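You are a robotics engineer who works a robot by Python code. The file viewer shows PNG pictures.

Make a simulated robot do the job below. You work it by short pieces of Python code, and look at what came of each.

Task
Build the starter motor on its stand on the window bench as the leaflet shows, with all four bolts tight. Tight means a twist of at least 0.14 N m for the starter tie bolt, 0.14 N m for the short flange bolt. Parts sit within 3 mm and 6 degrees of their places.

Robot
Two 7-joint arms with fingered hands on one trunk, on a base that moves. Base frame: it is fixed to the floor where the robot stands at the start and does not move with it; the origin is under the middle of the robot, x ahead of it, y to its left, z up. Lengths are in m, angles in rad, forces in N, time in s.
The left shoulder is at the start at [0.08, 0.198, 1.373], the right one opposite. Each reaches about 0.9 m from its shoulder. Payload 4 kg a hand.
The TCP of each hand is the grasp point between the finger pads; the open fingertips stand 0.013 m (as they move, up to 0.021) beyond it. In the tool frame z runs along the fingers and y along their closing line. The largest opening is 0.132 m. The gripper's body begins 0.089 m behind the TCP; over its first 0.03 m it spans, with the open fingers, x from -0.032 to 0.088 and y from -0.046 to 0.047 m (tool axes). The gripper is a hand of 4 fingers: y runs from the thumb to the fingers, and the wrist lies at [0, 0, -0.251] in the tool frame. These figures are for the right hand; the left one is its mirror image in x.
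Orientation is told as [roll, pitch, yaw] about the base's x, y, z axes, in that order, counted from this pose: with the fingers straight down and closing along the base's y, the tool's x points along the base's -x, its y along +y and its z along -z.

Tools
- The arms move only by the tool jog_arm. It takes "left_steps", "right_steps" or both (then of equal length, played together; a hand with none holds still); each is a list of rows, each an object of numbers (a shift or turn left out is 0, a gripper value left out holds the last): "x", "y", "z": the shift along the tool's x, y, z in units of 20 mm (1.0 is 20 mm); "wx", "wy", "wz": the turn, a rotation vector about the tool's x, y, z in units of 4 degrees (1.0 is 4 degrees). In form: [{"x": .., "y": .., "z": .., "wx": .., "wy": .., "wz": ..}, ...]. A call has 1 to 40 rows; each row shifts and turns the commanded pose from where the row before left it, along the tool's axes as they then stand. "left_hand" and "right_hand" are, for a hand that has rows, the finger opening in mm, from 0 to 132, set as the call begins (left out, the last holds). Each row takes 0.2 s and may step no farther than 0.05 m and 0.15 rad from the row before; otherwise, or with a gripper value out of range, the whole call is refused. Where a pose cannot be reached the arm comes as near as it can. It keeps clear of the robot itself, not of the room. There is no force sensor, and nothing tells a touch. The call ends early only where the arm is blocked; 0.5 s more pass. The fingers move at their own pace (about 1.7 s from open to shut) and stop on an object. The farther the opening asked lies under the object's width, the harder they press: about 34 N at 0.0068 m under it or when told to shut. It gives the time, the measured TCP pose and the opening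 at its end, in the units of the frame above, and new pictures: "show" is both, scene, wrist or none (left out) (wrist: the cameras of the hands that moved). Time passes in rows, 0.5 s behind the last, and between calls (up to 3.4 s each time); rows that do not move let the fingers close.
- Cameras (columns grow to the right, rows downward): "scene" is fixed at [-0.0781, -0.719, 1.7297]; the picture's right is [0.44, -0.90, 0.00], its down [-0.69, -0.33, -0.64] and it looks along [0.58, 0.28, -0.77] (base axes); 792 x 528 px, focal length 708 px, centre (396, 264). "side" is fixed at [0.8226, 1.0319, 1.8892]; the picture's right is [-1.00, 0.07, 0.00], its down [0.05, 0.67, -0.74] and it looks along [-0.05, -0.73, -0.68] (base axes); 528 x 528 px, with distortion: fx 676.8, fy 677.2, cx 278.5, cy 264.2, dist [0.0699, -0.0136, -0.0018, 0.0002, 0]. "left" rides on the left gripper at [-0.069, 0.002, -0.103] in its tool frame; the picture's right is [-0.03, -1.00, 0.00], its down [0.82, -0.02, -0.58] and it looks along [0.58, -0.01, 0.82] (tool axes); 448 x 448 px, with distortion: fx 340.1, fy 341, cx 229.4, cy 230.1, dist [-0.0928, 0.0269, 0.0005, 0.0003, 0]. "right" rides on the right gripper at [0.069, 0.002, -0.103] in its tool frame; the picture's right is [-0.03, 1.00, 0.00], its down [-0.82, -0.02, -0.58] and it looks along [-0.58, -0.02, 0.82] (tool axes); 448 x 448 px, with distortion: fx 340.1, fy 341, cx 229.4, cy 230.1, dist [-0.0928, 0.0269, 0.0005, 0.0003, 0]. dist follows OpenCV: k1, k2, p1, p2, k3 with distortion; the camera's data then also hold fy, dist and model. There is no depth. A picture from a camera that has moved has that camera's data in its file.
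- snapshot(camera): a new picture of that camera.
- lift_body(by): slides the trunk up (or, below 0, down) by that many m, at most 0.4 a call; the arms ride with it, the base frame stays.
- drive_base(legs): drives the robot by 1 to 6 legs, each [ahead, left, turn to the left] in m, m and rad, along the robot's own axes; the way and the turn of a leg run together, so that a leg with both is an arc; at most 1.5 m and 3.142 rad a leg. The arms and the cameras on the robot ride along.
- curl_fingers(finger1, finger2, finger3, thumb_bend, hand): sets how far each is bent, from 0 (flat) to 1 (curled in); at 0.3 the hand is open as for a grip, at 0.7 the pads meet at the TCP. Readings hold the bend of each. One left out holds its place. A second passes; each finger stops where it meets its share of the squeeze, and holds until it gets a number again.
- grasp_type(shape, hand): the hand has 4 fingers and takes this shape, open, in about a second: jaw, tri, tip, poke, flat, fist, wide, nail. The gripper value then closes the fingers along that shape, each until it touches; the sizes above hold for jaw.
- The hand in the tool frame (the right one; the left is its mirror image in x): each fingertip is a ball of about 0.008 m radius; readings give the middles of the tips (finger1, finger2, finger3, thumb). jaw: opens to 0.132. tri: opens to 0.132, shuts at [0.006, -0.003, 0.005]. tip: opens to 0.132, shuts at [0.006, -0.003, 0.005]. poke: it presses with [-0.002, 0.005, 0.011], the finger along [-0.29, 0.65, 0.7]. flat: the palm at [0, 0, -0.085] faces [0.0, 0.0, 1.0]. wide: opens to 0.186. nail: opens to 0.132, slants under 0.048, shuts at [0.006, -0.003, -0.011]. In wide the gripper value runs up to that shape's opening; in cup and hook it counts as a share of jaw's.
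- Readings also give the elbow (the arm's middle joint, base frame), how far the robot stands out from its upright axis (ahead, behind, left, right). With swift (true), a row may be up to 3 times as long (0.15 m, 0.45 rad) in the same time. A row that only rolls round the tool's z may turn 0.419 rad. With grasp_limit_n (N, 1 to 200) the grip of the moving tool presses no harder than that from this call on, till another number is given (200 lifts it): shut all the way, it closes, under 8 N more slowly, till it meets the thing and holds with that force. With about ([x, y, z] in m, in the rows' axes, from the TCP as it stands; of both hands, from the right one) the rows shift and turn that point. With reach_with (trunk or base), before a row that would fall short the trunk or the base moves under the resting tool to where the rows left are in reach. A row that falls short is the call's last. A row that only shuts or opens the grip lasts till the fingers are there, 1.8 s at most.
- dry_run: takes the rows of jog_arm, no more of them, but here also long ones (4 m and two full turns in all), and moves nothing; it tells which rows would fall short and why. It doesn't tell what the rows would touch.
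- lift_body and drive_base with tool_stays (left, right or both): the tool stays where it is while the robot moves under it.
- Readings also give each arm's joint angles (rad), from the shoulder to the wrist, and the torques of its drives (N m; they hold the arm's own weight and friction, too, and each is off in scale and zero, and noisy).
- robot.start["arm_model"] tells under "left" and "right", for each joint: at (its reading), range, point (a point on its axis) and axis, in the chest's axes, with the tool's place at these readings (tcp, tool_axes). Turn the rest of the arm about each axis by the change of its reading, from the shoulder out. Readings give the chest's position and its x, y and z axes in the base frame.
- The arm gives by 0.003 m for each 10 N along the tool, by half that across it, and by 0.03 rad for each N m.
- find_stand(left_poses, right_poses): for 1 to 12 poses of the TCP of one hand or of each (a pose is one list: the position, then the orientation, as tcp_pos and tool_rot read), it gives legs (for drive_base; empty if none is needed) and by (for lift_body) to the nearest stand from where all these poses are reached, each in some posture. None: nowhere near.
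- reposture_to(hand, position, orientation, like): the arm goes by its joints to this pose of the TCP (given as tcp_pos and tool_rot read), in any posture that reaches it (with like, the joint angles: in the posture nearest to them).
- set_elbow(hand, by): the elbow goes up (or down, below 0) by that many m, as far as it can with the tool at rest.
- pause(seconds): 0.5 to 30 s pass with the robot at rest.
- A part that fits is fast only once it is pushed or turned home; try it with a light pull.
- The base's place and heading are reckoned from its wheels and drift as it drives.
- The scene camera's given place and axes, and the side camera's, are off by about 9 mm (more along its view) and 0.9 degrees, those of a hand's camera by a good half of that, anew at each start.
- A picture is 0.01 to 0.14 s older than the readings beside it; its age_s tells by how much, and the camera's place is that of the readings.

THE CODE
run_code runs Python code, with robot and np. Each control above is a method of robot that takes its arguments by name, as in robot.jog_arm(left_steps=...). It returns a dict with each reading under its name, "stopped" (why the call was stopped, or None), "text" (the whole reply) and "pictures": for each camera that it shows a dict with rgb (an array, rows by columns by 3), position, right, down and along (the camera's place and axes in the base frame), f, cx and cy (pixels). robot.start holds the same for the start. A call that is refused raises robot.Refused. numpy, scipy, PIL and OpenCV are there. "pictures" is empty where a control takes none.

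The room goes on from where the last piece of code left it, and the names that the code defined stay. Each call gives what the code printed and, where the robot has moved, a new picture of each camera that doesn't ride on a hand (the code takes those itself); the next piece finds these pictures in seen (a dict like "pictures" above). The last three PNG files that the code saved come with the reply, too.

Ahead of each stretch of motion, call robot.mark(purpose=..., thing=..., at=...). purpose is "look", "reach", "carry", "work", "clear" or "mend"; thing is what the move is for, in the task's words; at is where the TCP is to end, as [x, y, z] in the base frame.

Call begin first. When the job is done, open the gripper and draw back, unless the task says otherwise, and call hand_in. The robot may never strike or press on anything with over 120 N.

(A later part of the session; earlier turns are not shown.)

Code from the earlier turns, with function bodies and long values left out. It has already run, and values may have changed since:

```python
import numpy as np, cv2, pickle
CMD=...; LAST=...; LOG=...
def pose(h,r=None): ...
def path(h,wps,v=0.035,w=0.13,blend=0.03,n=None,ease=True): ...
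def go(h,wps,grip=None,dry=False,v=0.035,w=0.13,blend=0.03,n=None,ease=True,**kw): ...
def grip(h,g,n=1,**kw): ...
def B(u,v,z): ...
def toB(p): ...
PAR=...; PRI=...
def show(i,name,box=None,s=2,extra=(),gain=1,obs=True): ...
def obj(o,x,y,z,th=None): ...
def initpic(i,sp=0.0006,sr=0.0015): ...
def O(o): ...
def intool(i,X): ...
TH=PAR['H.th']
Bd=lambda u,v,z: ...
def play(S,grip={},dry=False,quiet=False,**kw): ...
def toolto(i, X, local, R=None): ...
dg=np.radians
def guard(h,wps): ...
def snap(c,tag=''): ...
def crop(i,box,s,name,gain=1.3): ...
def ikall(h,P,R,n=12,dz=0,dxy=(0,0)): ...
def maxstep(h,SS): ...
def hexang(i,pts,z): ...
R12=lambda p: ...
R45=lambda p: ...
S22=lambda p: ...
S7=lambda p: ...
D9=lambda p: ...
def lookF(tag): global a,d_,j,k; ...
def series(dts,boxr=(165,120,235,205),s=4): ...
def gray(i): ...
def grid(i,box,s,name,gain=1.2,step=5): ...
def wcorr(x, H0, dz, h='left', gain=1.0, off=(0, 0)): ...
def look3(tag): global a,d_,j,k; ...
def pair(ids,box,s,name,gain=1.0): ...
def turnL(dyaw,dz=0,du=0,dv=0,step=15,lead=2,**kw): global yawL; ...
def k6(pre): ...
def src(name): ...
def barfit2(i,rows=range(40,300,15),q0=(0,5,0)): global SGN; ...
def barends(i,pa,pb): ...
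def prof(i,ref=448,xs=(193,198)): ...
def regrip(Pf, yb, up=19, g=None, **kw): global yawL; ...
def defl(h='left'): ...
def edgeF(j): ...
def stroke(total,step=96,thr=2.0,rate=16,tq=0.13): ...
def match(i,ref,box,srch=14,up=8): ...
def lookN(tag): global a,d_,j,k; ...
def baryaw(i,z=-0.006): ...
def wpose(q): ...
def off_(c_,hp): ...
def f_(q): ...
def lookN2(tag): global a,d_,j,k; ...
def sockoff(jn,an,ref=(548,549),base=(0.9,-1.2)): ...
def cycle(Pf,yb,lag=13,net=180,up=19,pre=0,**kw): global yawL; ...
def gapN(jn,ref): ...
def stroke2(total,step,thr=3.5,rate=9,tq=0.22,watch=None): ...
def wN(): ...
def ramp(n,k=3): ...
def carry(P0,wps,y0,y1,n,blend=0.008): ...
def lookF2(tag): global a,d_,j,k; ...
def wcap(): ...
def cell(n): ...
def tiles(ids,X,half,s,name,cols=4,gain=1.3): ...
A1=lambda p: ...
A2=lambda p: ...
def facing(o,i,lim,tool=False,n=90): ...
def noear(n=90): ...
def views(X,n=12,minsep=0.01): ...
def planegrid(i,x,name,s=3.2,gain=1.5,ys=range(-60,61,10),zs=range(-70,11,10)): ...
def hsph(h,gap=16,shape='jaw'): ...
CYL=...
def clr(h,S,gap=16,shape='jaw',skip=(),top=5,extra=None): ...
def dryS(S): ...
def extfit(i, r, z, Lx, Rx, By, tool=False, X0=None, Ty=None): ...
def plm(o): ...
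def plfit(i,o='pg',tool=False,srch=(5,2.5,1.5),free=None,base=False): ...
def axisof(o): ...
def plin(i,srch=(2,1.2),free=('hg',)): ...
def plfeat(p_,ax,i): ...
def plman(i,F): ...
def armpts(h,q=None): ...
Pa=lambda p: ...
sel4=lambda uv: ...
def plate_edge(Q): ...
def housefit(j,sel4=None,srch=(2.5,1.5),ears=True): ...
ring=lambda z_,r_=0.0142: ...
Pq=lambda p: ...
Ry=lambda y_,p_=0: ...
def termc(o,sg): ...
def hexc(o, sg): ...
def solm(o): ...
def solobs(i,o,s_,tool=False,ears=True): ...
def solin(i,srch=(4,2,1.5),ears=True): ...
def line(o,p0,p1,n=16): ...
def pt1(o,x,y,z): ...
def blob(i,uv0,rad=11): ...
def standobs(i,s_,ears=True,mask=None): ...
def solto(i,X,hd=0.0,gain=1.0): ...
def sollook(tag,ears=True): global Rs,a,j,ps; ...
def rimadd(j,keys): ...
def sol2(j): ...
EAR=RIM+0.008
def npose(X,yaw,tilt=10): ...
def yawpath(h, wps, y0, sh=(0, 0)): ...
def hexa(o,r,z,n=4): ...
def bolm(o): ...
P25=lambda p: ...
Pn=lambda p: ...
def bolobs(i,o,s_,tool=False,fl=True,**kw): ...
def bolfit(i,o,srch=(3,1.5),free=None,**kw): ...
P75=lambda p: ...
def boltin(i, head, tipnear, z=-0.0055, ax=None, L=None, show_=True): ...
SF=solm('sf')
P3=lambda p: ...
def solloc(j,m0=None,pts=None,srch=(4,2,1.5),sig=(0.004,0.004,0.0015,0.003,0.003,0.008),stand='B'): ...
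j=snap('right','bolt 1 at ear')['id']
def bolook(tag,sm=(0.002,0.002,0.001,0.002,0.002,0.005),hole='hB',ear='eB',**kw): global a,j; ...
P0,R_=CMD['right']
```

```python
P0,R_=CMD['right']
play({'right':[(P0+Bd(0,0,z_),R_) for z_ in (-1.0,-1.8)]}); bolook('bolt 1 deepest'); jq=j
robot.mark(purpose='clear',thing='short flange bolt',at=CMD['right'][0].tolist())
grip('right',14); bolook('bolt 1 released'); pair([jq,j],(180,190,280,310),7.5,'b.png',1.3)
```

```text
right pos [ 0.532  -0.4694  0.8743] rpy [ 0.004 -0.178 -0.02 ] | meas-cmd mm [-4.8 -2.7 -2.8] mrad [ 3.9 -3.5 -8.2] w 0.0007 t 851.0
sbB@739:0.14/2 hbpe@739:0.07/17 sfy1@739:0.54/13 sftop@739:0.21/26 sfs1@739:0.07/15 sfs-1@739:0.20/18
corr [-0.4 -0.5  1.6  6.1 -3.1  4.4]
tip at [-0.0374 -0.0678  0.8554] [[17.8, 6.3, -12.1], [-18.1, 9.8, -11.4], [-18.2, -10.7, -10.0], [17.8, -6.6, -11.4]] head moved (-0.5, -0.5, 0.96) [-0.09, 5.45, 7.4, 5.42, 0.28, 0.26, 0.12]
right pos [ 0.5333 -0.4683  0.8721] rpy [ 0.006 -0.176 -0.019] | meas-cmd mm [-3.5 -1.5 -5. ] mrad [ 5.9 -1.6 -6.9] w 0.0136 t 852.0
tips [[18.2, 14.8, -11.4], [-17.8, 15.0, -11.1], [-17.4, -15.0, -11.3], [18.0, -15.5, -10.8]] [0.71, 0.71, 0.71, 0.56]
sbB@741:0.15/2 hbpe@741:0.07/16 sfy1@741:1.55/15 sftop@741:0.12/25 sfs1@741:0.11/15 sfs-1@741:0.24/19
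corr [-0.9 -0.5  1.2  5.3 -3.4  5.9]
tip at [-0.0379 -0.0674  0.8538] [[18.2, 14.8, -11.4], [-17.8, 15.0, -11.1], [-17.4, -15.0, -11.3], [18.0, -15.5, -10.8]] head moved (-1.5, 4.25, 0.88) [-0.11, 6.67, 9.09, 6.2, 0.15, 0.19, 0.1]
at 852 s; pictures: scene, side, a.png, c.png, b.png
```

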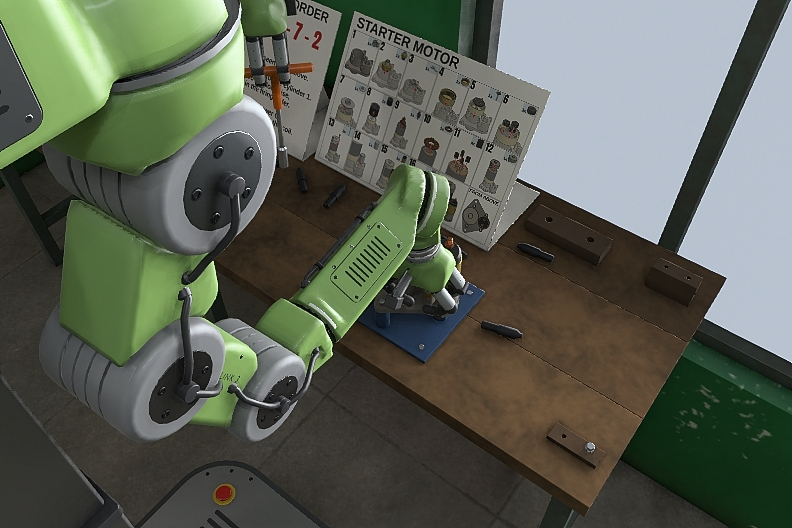

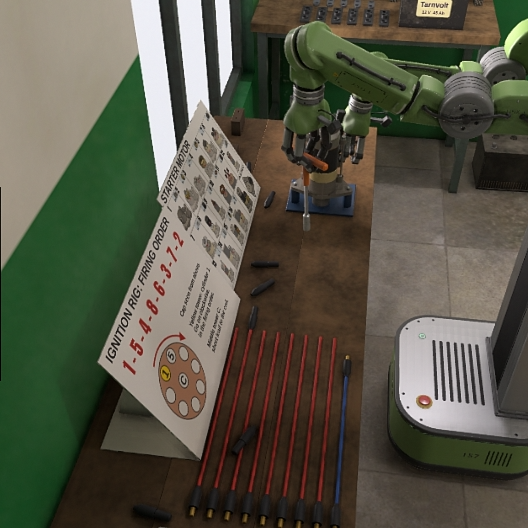

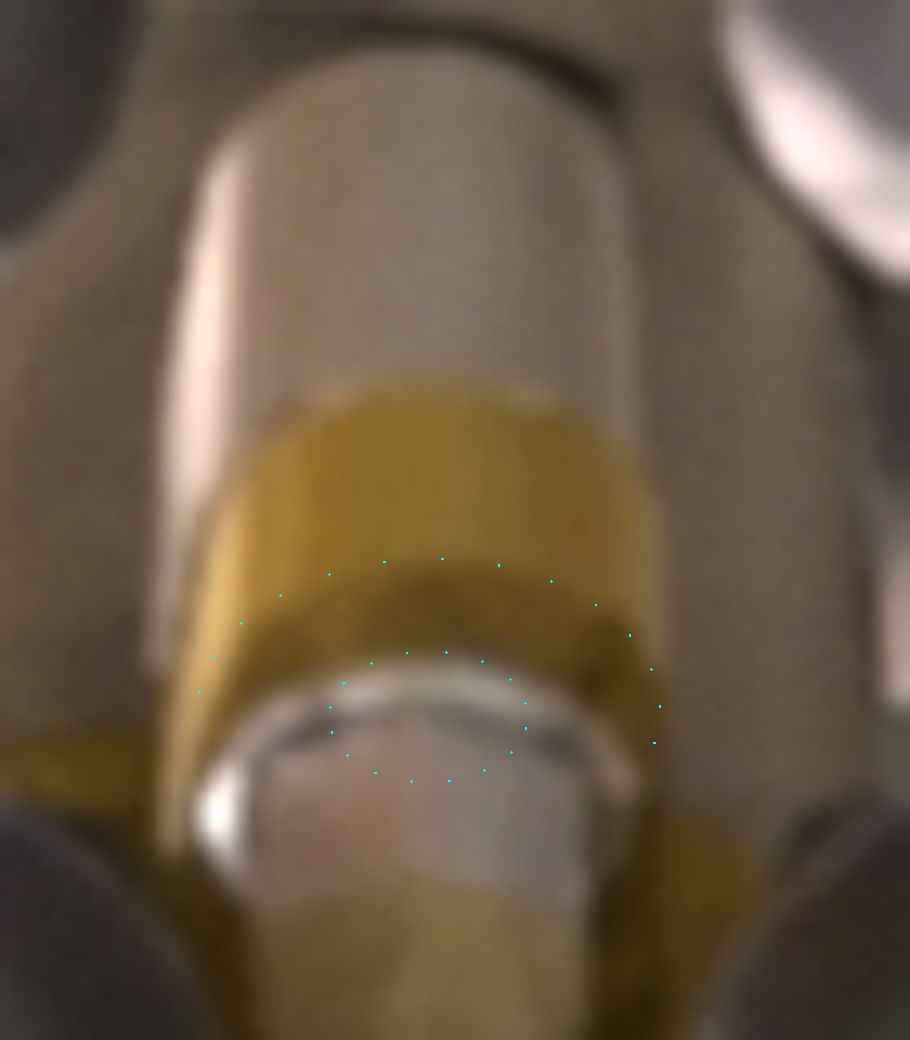

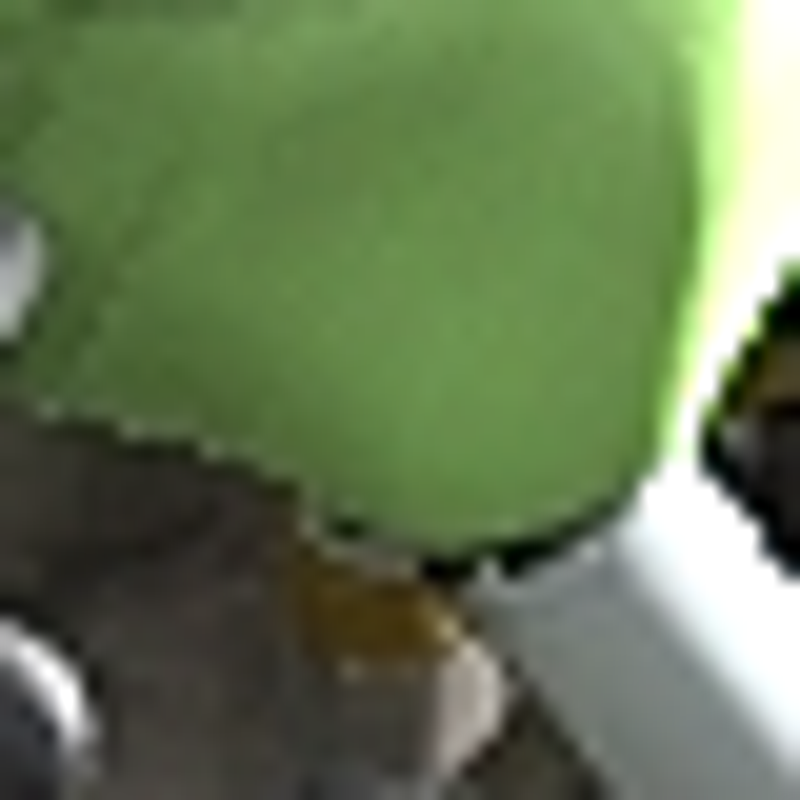

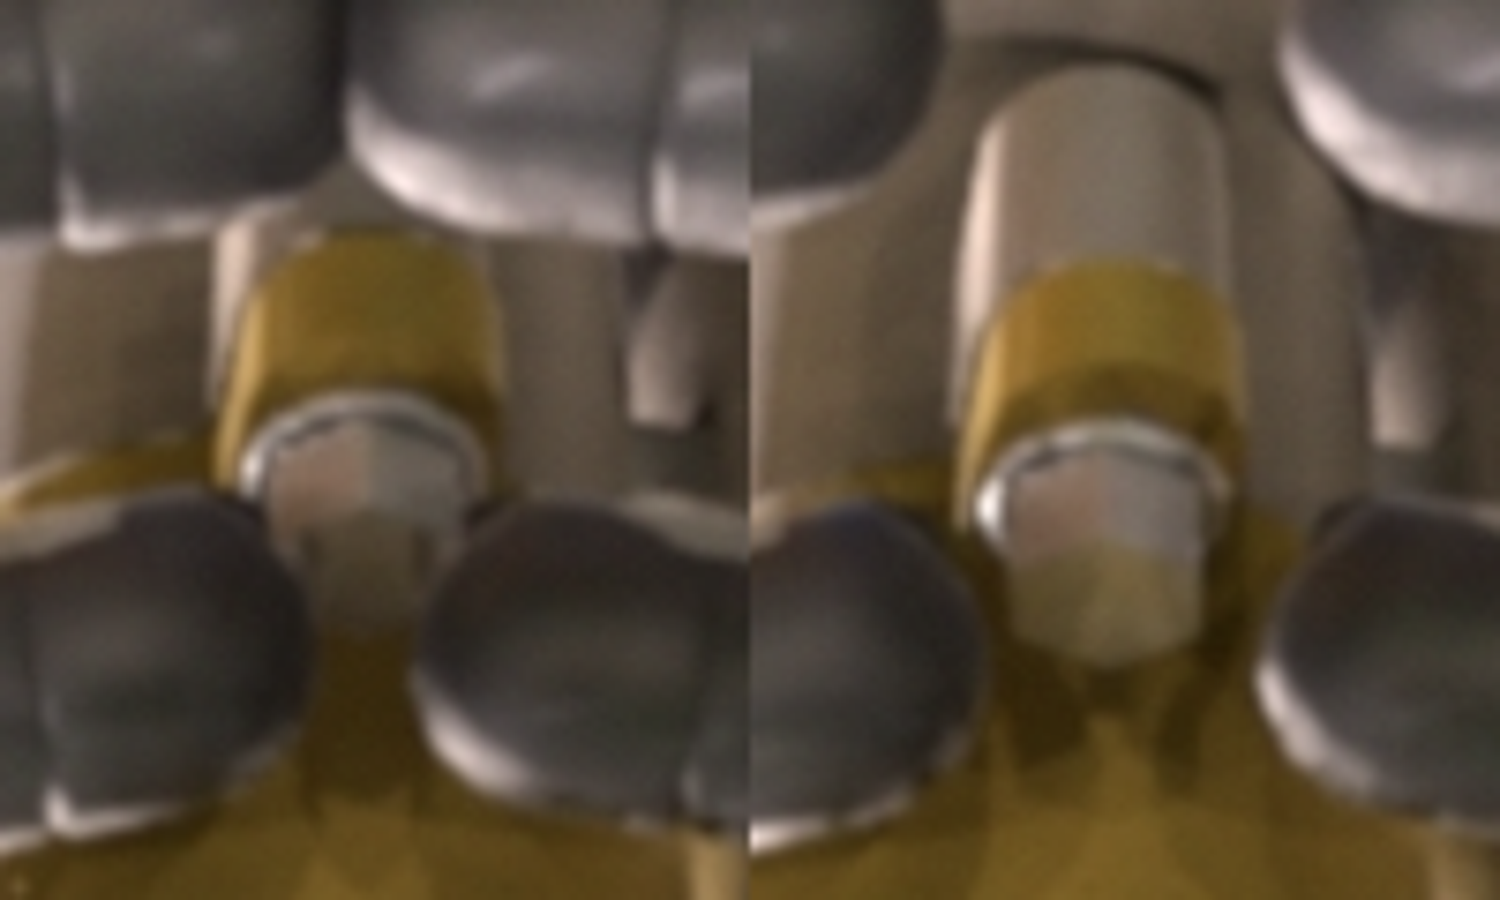

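```python
src('bolm'); src('bolfit')
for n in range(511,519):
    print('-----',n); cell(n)
print(CYL)
```

```text
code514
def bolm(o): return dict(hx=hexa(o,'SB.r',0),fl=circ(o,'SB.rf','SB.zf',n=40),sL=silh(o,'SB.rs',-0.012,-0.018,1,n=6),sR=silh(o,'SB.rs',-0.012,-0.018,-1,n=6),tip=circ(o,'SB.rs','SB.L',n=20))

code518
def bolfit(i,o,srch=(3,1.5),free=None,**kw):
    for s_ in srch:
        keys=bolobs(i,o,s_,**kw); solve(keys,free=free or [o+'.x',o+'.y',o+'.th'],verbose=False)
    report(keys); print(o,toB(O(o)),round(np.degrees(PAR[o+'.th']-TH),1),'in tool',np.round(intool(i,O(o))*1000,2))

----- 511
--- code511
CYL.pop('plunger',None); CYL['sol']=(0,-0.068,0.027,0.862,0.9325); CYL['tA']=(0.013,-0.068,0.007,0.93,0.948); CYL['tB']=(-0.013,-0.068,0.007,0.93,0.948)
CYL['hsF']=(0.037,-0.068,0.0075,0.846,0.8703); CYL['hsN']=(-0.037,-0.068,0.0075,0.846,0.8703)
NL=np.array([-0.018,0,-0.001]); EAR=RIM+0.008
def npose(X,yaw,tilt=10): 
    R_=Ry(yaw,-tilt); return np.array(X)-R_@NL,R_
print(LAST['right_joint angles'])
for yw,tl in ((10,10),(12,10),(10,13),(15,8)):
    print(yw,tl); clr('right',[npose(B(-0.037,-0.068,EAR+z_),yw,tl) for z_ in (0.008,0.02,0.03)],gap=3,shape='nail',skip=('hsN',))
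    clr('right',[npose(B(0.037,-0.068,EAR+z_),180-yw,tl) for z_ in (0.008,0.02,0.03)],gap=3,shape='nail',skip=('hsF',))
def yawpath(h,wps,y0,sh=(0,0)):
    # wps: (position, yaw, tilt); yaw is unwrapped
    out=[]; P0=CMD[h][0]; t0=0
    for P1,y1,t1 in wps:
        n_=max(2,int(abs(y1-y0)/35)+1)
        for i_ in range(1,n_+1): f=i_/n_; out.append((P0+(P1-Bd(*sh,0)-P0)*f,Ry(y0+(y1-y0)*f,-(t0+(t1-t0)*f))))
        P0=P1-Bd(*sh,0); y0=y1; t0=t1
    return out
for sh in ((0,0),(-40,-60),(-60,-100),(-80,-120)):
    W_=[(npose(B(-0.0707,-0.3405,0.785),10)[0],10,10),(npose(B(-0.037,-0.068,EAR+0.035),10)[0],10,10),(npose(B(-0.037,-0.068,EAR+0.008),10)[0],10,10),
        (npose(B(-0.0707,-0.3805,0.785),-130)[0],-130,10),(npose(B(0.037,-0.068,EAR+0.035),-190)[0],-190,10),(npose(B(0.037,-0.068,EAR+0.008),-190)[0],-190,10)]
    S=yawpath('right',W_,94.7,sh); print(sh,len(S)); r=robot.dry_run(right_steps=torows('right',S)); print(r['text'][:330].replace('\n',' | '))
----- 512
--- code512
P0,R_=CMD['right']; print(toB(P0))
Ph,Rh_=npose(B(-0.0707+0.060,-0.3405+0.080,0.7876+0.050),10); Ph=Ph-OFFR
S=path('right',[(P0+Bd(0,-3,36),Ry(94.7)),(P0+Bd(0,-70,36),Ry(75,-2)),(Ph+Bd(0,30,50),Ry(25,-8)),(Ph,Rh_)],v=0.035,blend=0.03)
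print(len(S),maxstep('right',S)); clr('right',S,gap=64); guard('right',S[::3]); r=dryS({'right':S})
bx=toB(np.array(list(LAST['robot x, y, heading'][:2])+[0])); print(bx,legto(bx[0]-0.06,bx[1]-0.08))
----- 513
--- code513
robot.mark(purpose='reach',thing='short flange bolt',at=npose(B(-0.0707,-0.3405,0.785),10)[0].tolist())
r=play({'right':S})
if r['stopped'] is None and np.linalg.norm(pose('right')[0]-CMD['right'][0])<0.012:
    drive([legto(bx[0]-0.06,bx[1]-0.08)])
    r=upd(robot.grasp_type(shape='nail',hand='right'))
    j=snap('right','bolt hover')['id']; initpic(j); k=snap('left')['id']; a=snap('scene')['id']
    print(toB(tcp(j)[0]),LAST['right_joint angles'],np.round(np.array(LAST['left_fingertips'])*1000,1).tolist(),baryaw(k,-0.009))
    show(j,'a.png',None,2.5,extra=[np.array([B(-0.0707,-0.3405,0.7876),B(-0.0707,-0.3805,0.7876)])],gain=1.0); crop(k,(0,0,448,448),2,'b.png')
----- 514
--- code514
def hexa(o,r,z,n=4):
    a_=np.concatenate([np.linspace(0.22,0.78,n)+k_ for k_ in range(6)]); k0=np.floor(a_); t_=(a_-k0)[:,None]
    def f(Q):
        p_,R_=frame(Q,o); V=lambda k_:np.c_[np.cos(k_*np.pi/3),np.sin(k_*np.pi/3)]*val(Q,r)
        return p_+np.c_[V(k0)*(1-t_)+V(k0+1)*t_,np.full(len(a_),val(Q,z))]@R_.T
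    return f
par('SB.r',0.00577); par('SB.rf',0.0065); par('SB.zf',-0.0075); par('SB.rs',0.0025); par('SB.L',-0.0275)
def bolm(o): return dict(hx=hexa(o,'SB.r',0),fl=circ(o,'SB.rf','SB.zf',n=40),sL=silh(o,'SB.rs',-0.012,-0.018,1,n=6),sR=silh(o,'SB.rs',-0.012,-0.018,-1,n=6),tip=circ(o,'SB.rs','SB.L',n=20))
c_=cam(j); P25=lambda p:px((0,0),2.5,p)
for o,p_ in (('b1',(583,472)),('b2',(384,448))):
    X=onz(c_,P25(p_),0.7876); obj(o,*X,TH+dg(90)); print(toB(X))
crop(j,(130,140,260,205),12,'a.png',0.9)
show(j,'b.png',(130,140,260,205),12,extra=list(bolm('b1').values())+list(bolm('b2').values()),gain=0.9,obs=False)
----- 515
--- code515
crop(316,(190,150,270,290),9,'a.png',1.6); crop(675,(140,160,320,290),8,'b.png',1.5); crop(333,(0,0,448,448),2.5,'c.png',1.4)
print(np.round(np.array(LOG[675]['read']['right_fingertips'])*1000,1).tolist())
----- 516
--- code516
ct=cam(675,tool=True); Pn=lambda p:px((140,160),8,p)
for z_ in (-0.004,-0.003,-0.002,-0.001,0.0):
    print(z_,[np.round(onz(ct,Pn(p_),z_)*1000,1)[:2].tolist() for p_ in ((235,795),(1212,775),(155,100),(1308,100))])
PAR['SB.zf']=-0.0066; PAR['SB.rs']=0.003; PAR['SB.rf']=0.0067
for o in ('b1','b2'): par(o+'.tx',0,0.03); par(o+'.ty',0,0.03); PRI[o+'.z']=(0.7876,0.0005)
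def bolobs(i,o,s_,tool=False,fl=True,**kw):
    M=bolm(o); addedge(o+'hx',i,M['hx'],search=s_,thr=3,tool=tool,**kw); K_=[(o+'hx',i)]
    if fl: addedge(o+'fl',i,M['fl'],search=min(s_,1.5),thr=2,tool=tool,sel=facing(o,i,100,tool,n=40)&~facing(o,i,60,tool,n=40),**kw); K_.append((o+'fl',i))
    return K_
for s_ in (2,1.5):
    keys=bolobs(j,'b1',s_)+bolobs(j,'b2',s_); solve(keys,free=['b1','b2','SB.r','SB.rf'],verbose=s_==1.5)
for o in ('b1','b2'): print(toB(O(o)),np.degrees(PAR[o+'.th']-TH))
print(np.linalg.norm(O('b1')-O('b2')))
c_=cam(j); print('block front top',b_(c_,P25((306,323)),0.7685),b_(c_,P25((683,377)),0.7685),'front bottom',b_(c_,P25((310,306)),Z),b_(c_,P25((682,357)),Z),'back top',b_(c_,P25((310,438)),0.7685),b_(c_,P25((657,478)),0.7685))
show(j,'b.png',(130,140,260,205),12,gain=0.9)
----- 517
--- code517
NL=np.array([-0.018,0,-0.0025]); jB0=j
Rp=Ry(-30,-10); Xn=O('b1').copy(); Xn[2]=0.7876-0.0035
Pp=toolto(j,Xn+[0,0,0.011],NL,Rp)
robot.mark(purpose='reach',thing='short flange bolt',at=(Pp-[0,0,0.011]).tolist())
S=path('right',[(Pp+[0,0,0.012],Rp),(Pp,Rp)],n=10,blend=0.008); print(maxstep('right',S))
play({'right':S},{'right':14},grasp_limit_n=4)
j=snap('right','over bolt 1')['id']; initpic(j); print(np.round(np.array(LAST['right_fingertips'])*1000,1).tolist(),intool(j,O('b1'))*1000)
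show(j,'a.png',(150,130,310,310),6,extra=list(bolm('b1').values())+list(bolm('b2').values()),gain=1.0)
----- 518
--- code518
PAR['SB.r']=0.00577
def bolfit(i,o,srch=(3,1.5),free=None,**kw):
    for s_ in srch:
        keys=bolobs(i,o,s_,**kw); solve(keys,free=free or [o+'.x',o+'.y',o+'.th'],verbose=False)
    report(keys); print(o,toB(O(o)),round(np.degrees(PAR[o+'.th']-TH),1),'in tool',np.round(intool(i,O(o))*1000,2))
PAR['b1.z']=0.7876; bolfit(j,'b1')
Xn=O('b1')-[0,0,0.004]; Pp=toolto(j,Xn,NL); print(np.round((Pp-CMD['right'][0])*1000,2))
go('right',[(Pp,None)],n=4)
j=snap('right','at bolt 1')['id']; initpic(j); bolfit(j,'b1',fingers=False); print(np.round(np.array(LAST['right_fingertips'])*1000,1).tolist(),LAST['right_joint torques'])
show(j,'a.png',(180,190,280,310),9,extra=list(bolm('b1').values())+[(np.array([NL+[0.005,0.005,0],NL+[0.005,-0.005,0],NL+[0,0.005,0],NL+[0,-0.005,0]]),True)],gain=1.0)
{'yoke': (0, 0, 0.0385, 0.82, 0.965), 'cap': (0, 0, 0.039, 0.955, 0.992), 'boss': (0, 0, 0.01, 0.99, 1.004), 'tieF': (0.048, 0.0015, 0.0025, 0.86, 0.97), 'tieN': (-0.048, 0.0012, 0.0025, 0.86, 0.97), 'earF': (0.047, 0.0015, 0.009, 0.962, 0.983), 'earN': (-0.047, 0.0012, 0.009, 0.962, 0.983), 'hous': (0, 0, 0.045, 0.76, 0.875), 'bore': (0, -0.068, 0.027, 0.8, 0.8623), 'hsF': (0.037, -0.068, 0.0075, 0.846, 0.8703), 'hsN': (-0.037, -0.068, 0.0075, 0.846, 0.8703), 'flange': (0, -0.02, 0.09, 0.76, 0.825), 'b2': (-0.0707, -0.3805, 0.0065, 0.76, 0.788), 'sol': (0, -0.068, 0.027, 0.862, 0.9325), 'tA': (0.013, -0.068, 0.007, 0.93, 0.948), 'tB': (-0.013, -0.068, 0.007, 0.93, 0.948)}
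at 852 s; pictures: none, as the robot has not moved
```

```python
jN1=j
X=B(-0.037,-0.0678,EAR+0.0125); obj('bn',*X,TH+dg(11)); PRI['bn.x']=(X[0],0.0003); PRI['bn.y']=(X[1],0.0003); PRI['bn.z']=(X[2],0.005)
bolfit(j,'bn',srch=(3,2,1.5),free=['bn.x','bn.y','bn.z','bn.th'],fingers=False)
show(j,'a.png',(195,215,265,295),13,extra=list(bolm('bn').values())+[SF['eB']],gain=1.4)
print((PAR['bn.z']-EAR)*1000, toB(O('b2')), np.degrees(PAR['b2.th']-TH))
print(LAST['right_joint angles'], robot.start['arm_model']['right'])
```

```text
bnhx@741:0.38/23 bnfl@741:0.92/9
bn [-0.037  -0.0681  0.8814] 20.1 in tool [-20.01  -1.1   -4.49]
11.124983860660521 [-0.0726 -0.3795  0.7873] 92.67731610804559
[-0.049, -0.497, 0.798, 1.382, 0.602, -1.82, -1.136] {'at': [0.83531, -0.71279, 1.55317, 1.22033, 1.84743, 2.8599, -0.55868], 'range': [[-1.8675, 1.8675], [-1.15192, 2.16421], [-0.45379, 1.65806], [0.03491, 2.56563], [-2.86234, 2.86234], [-2.86234, 2.86234], [-3.00197, 3.00197]], 'point': [[0.0775, -0.1959, 0.1005], [0.0776, -0.196, 0.0005], [0.0042, -0.1148, -0.1268], [0.1044, -0.2254, -0.2117], [0.1736, -0.3019, -0.1973], [0.2962, -0.4375, -0.0993], [0.2964, -0.4376, -0.1693]], 'axis': [[0.0017, -0.0011, -1.0], [-0.7415, -0.671, -0.0005], [-0.7415, -0.671, -0.0005], [-0.7415, -0.671, -0.0005], [0.5912, -0.6537, 0.4724], [0.7355, -0.4597, -0.4978], [0.0025, -0.0013, -1.0]], 'slides': [False, False, False, False, False, False, False], 'tcp': [0.2968, -0.4378, -0.3506], 'tool_axes': [[-1.0, 0.0001, -0.0025], [0.0001, 1.0, -0.0013], [0.0025, -0.0013, -1.0]]}
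at 852 s; pictures: a.png
```

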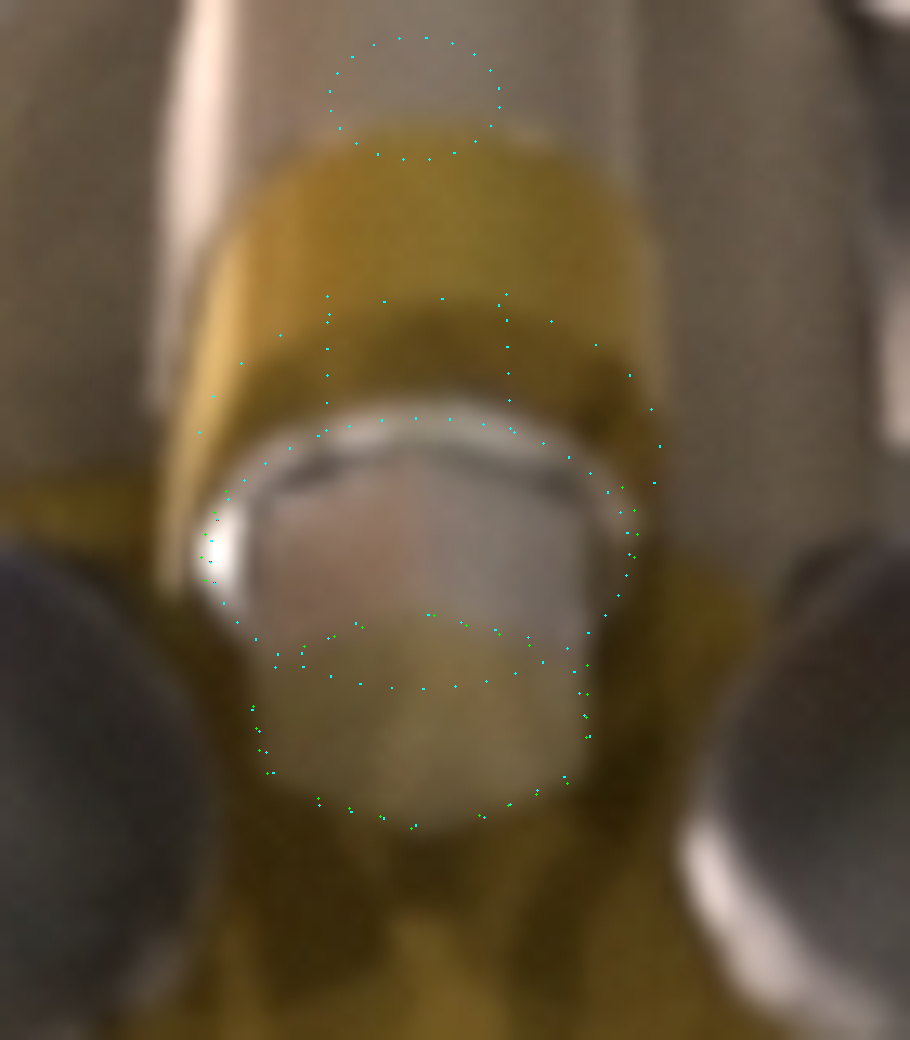

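```python
src('armpts'); src('ikall'); src('Ry'); src('toolto'); src('maxstep'); src('hsph')
```

```text
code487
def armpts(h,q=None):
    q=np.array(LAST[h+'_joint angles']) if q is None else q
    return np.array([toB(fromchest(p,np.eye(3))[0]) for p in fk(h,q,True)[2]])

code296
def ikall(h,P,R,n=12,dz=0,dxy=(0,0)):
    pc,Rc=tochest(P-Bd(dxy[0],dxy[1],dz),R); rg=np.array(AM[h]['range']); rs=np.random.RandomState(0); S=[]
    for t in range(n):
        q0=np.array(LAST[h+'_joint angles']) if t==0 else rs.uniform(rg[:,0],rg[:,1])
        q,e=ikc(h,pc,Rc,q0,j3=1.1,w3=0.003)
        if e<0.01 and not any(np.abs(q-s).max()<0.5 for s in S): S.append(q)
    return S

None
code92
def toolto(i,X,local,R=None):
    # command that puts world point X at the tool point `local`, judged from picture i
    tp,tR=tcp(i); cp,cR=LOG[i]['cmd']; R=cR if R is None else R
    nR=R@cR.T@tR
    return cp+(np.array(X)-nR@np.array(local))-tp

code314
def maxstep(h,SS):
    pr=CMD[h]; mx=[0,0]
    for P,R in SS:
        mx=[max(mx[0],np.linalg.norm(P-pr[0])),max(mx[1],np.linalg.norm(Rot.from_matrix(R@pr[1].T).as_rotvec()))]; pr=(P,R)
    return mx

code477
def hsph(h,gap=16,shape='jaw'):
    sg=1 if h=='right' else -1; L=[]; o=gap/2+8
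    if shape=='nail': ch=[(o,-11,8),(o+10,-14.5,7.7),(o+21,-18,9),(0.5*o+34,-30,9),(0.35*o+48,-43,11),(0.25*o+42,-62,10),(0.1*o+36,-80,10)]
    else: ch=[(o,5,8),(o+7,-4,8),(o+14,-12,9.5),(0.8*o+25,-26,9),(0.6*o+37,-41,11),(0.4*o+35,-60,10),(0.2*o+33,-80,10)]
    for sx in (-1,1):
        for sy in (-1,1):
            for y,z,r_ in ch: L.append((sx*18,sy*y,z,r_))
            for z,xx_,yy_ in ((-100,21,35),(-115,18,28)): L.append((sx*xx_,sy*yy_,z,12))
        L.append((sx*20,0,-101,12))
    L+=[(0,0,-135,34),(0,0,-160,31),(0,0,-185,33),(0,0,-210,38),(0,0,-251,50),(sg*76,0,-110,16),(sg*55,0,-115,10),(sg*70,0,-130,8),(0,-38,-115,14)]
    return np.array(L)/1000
at 852 s; pictures: none, as the robot has not moved
```

```python
print(np.round(armpts('right'),3))
for nm,(X,yw) in dict(p150=(O('b2'),-150),p90=(O('b2'),-90),far=(B(0.037,-0.068,EAR+0.008),-191),farhi=(B(0.037,-0.068,EAR+0.04),-191)).items():
    P,R_=npose(X,yw)
    for q in ikall('right',P,R_):
        if q[5]<0: print(nm,np.round(q,2)); print(np.round(armpts('right',q)[3:],3).tolist())
```

```text
[[-0.411 -0.091  1.52 ]
 [-0.411 -0.091  1.42 ]
 [-0.491 -0.095  1.273]
 [-0.407 -0.091  1.123]
 [-0.306 -0.087  1.098]
 [-0.1   -0.077  1.121]
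 [-0.087 -0.075  1.052]]
p150 [ 0.58  0.33  0.7   0.03  0.22 -1.36  0.93]
[[-0.229, -0.211, 1.207], [-0.172, -0.249, 1.129], [-0.02, -0.349, 1.029], [-0.03, -0.355, 0.96]]
p90 [ 0.59 -0.08  1.1   0.09  0.16 -1.2  -0.18]
[[-0.287, -0.175, 1.196], [-0.227, -0.215, 1.121], [-0.073, -0.319, 1.029], [-0.073, -0.331, 0.96]]
far [-0.03  0.33  0.91  0.03  0.58 -1.75  2.32]
[[-0.185, -0.086, 1.242], [-0.102, -0.084, 1.18], [0.097, -0.08, 1.12], [0.085, -0.077, 1.051]]
farhi [-0.03  0.27  1.05  0.03  0.62 -1.85  2.37]
[[-0.194, -0.086, 1.252], [-0.106, -0.084, 1.196], [0.097, -0.08, 1.152], [0.085, -0.077, 1.083]]
at 852 s; pictures: none, as the robot has not moved
```

```python
P0,R_=CMD['right']; OFFR=pose('right')[0]-P0
CYL['bn']=(-0.037,-0.068,0.0067,0.87,0.8815)
Xn=O('b2').copy(); Xn[2]=0.7876-0.0035
Pp,Rp=npose(Xn+[0,0,0.013],-148); Pp=Pp-OFFR
S=path('right',[(P0+Bd(-2,0,14),Ry(11,-10)),(P0+Bd(-18,-15,24),Ry(8,-10)),(P0+Bd(-22,-90,20),Ry(-35,-10)),(Pp+Bd(-5,25,45),Ry(-135,-10)),(Pp,Rp)],v=0.035,w=0.135,blend=0.012)
print(len(S),maxstep('right',S)); clr('right',[(P+OFFR,R_) for P,R_ in S],gap=14,shape='nail'); guard('right',S[::3]); r=dryS({'right':S})
```

```text
28 [np.float64(0.015577911073067562), np.float64(0.13667781983980504)]
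right clear: [('bn', 2.8, 0, [-18, -15, -11]), ('tieN', 4.2, 0, [-18, 53, -43]), ('sol', 4.2, 0, [-18, -15, -11]), ('yoke', 8.0, 0, [-18, 53, -43]), ('b2', 10.7, 27, [-18, 15, -11])]
guard (r,dz,margin) [(0.357, -0.538, 0.062), (0.339, -0.519, 0.037), (0.338, -0.52, 0.036), (0.341, -0.523, 0.036), (0.355, -0.535, 0.042), (0.373, -0.548, 0.061), (0.396, -0.561, 0.085), (0.421, -0.574, 0.113), (0.44, -0.603, 0.142), (0.449, -0.623, 0.171)]
every row is in reach
at 852 s; pictures: scene, side
```

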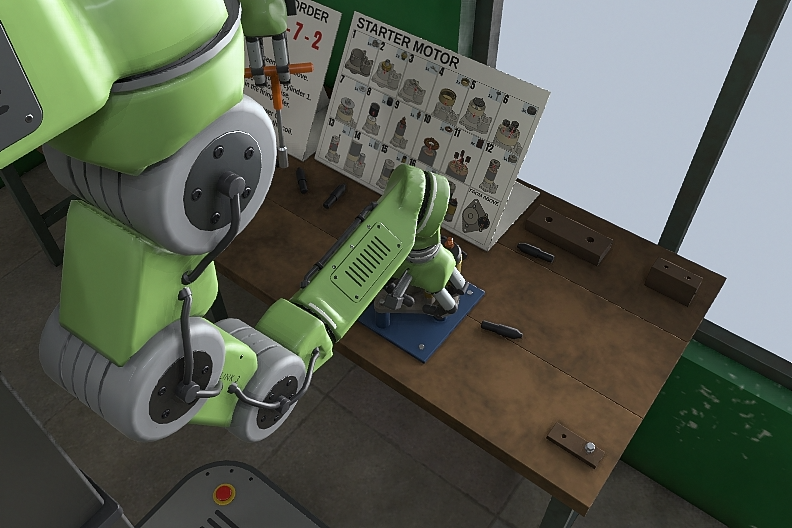

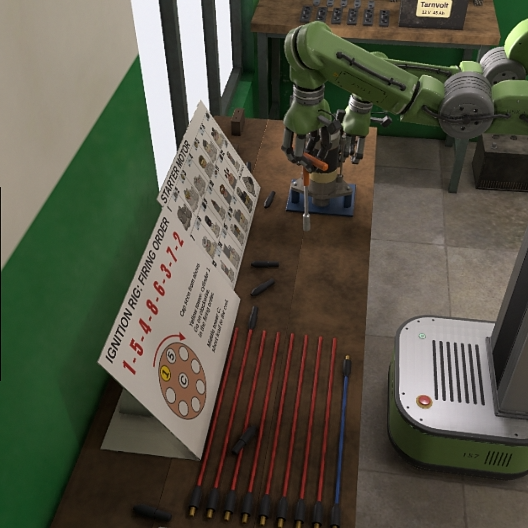

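```python
Pp=Pp+[0,0,0.003]
S=path('right',[(P0+Bd(-2,0,14),Ry(11,-10)),(P0+Bd(-18,-15,24),Ry(8,-10)),(P0+Bd(-22,-90,20),Ry(-35,-10)),(Pp+Bd(-5,25,45),Ry(-135,-10)),(Pp,Rp)],v=0.035,w=0.135,blend=0.012)
robot.mark(purpose='reach',thing='short flange bolt',at=npose(Xn,-148)[0].tolist())
r=play({'right':S})
j=snap('right','over bolt 2')['id']; initpic(j); print(np.round(np.array(LAST['right_fingertips'])*1000,1).tolist(),intool(j,O('b2'))*1000,LAST['right_joint angles'])
show(j,'a.png',(150,130,310,310),6,extra=list(bolm('b2').values()),gain=1.0,obs=False)
```

```text
right pos [ 0.468  -0.7636  0.7926] rpy [-0.002 -0.17  -2.792] | meas-cmd mm [-5.  -2.4 -6.9] mrad [ 3.4 -3.6 -6.2] w 0.0136 t 858.2
[[18.2, 14.8, -11.4], [-17.8, 15.0, -11.1], [-17.4, -15.0, -11.3], [18.0, -15.5, -10.8]] [-15.2911  -1.0947   7.9365] [0.581, 0.213, 0.548, 0.548, 0.344, -1.655, 0.967]
at 858 s; pictures: scene, side, a.png
```

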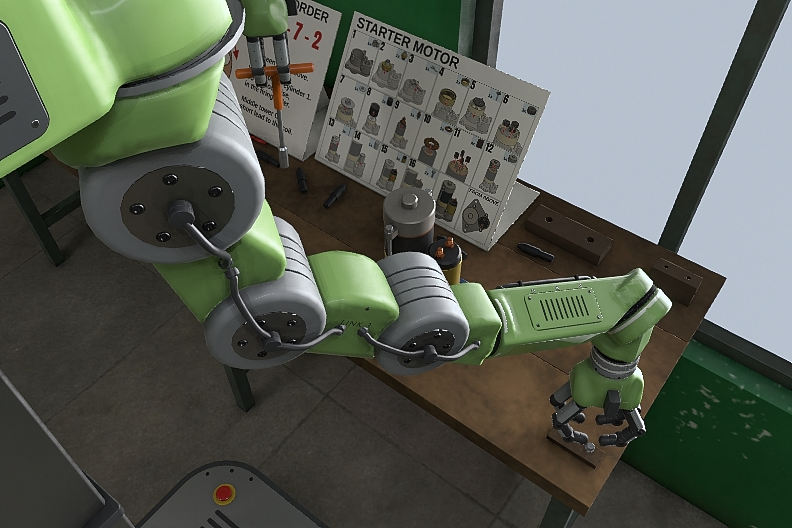

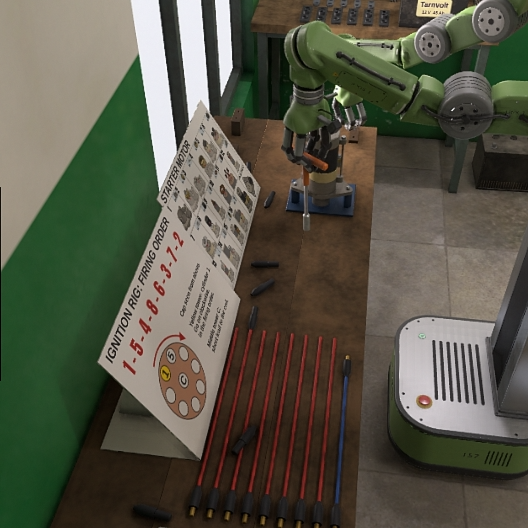

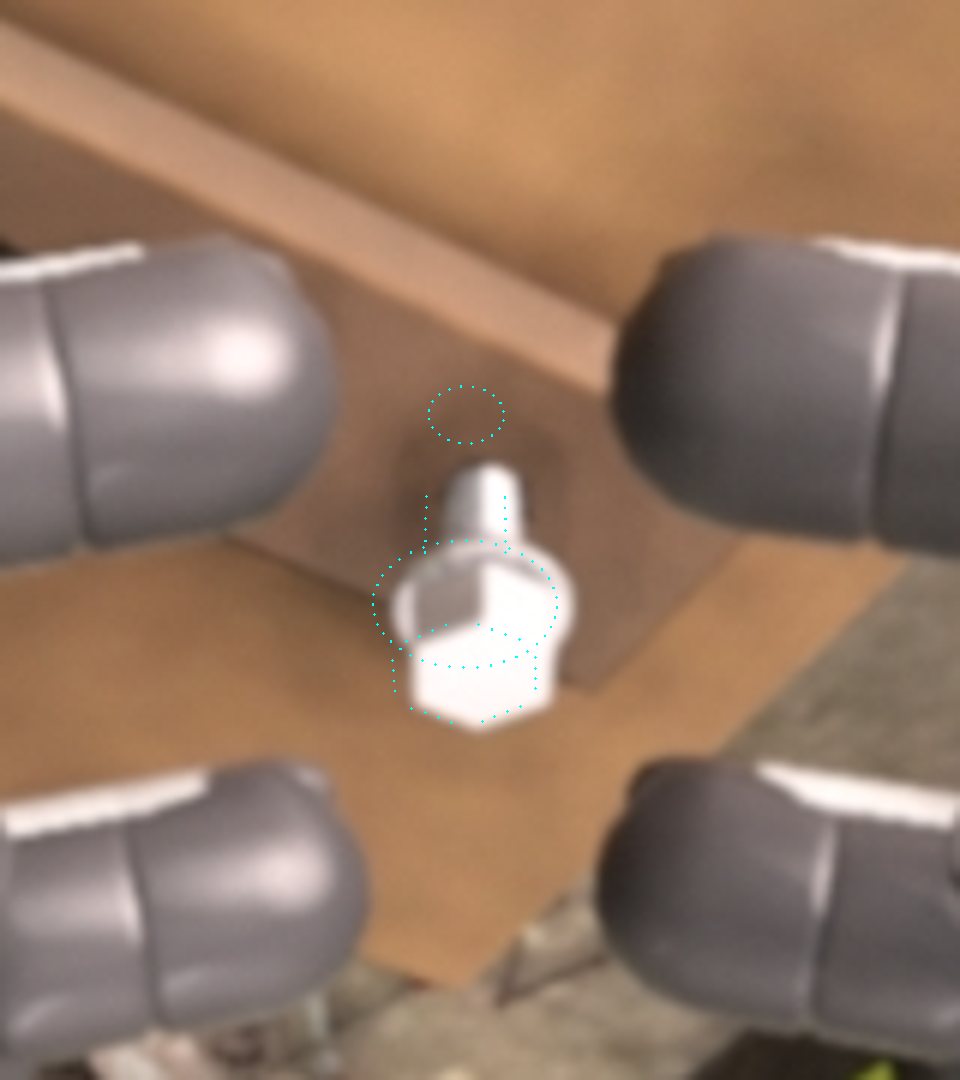

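```python
PAR['b2.z']=0.7876; PRI['b2.x']=(PAR['b2.x'],0.005); PRI['b2.y']=(PAR['b2.y'],0.005)
bolfit(j,'b2',srch=(4,2,1.5))
show(j,'a.png',(195,195,265,265),13,extra=list(bolm('b2').values()),gain=0.9)
for i in range(712,722):
    if i in LOG if isinstance(LOG,dict) else i<len(LOG):
        print(i,LOG[i]['cam'],LOG[i].get('tag'))
print(np.round(intool(716,O('b1'))*1000,2),np.round(intool(717,O('b1'))*1000,2))
pair([716,j],(180,170,280,310),7.5,'b.png',1.0)
```

```text
b2hx@743:0.69/21 b2fl@743:0.45/9
b2 [-0.0719 -0.3806  0.7876] 87.7 in tool [-15.27   0.23   7.64]
712 scene 
713 right over bolt 1
714 right at bolt 1
715 right at bolt 1b
716 right pinched bolt 1
717 right bolt 1 up 5
718 right bolt 1 free
719 right bolt 1 over ear
720 scene 
721 right bolt 1 at ear
[-17.4   -0.31  -6.21] [-16.26   1.19  -1.07]
at 858 s; pictures: a.png, b.png
```

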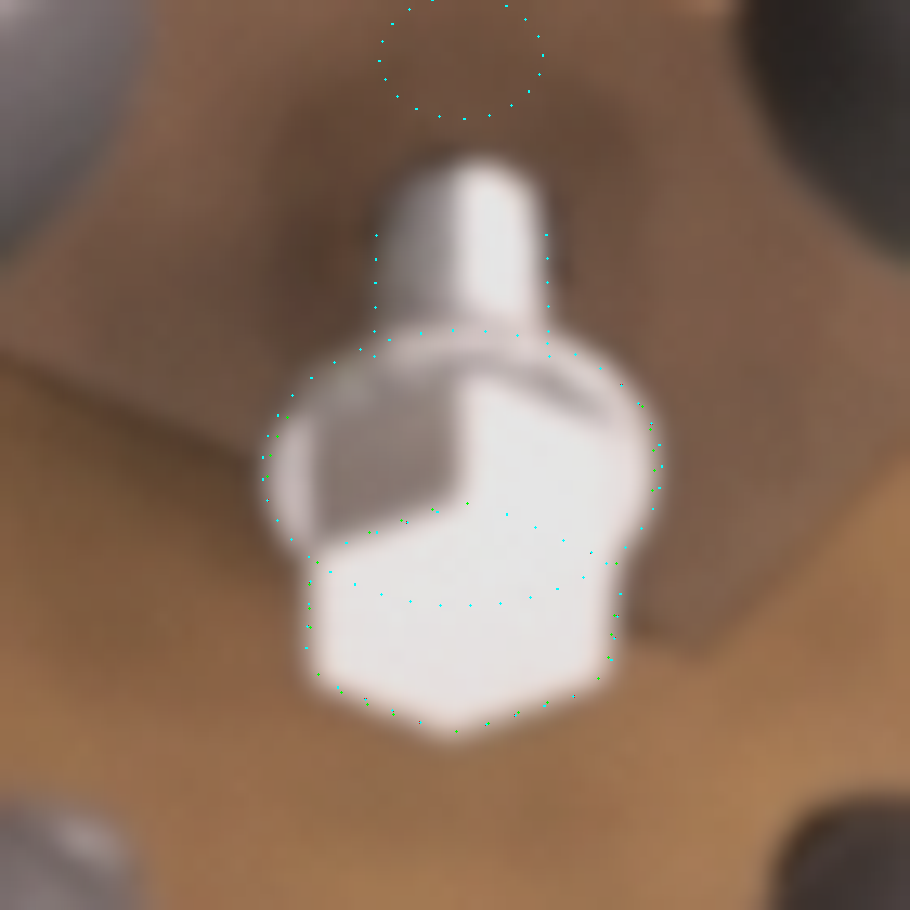

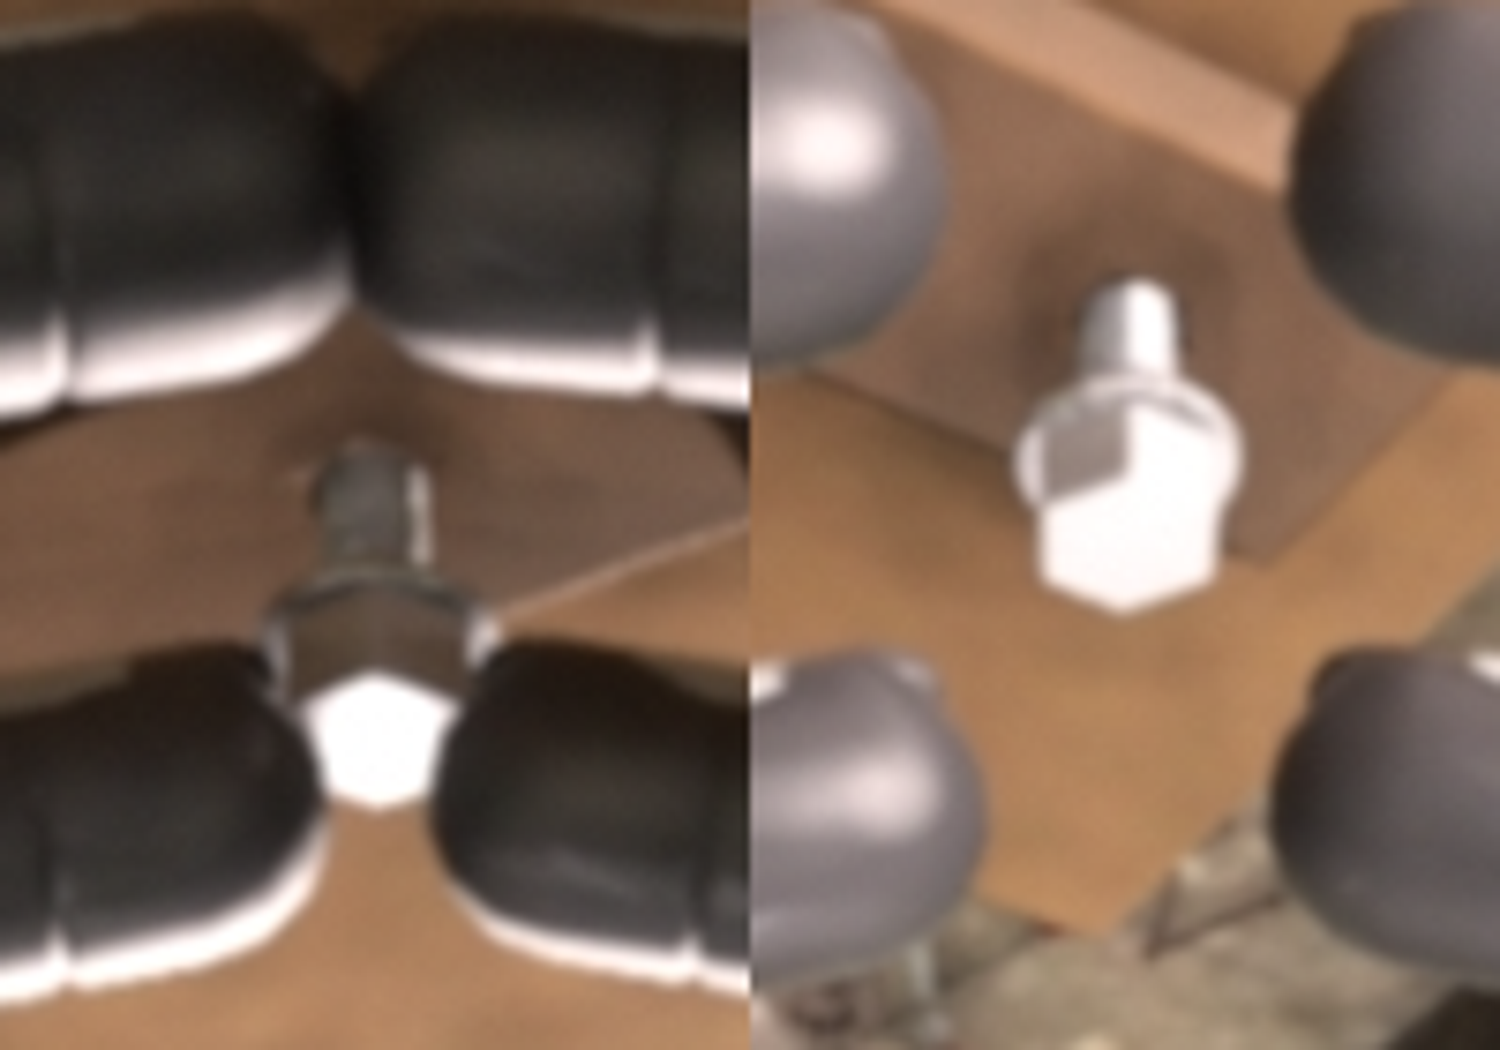

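```python
Rp=Ry(-150.5,-10); Pp=toolto(j,O('b2'),[-0.0175,0,-0.0056],Rp); print(np.round((Pp-CMD['right'][0])*1000,2))
go('right',[(Pp,Rp)],n=5)
j=snap('right','at bolt 2')['id']; initpic(j); bolfit(j,'b2',fingers=False,free=['b2.x','b2.y']); print(np.round(np.array(LAST['right_fingertips'])*1000,1).tolist(),LAST['right_joint torques'])
pair([715,j],(180,190,280,310),7.5,'b.png',1.0); print(np.round(intool(715,O('b1'))*1000,2))
```

```text
[  0.27  -0.87 -13.43]
right pos [ 0.4671 -0.7648  0.7787] rpy [-0.006 -0.17  -2.832] | meas-cmd mm [-6.1 -2.6 -7.4] mrad [ 7.  -2.5 -3.3] w 0.0136 t 859.5
b2hx@744:0.51/23 b2fl@744:0.87/8
b2 [-0.0723 -0.3809  0.7876] 87.7 in tool [-16.71  -0.29  -5.36]
[[18.2, 14.8, -11.4], [-17.8, 15.0, -11.1], [-17.4, -15.0, -11.3], [18.0, -15.5, -10.8]] [0.2, 15.16, 10.63, 5.72, 0.02, 0.02, 0.07]
[-17.23   1.32  -6.3 ]
at 860 s; pictures: scene, side, b.png
```

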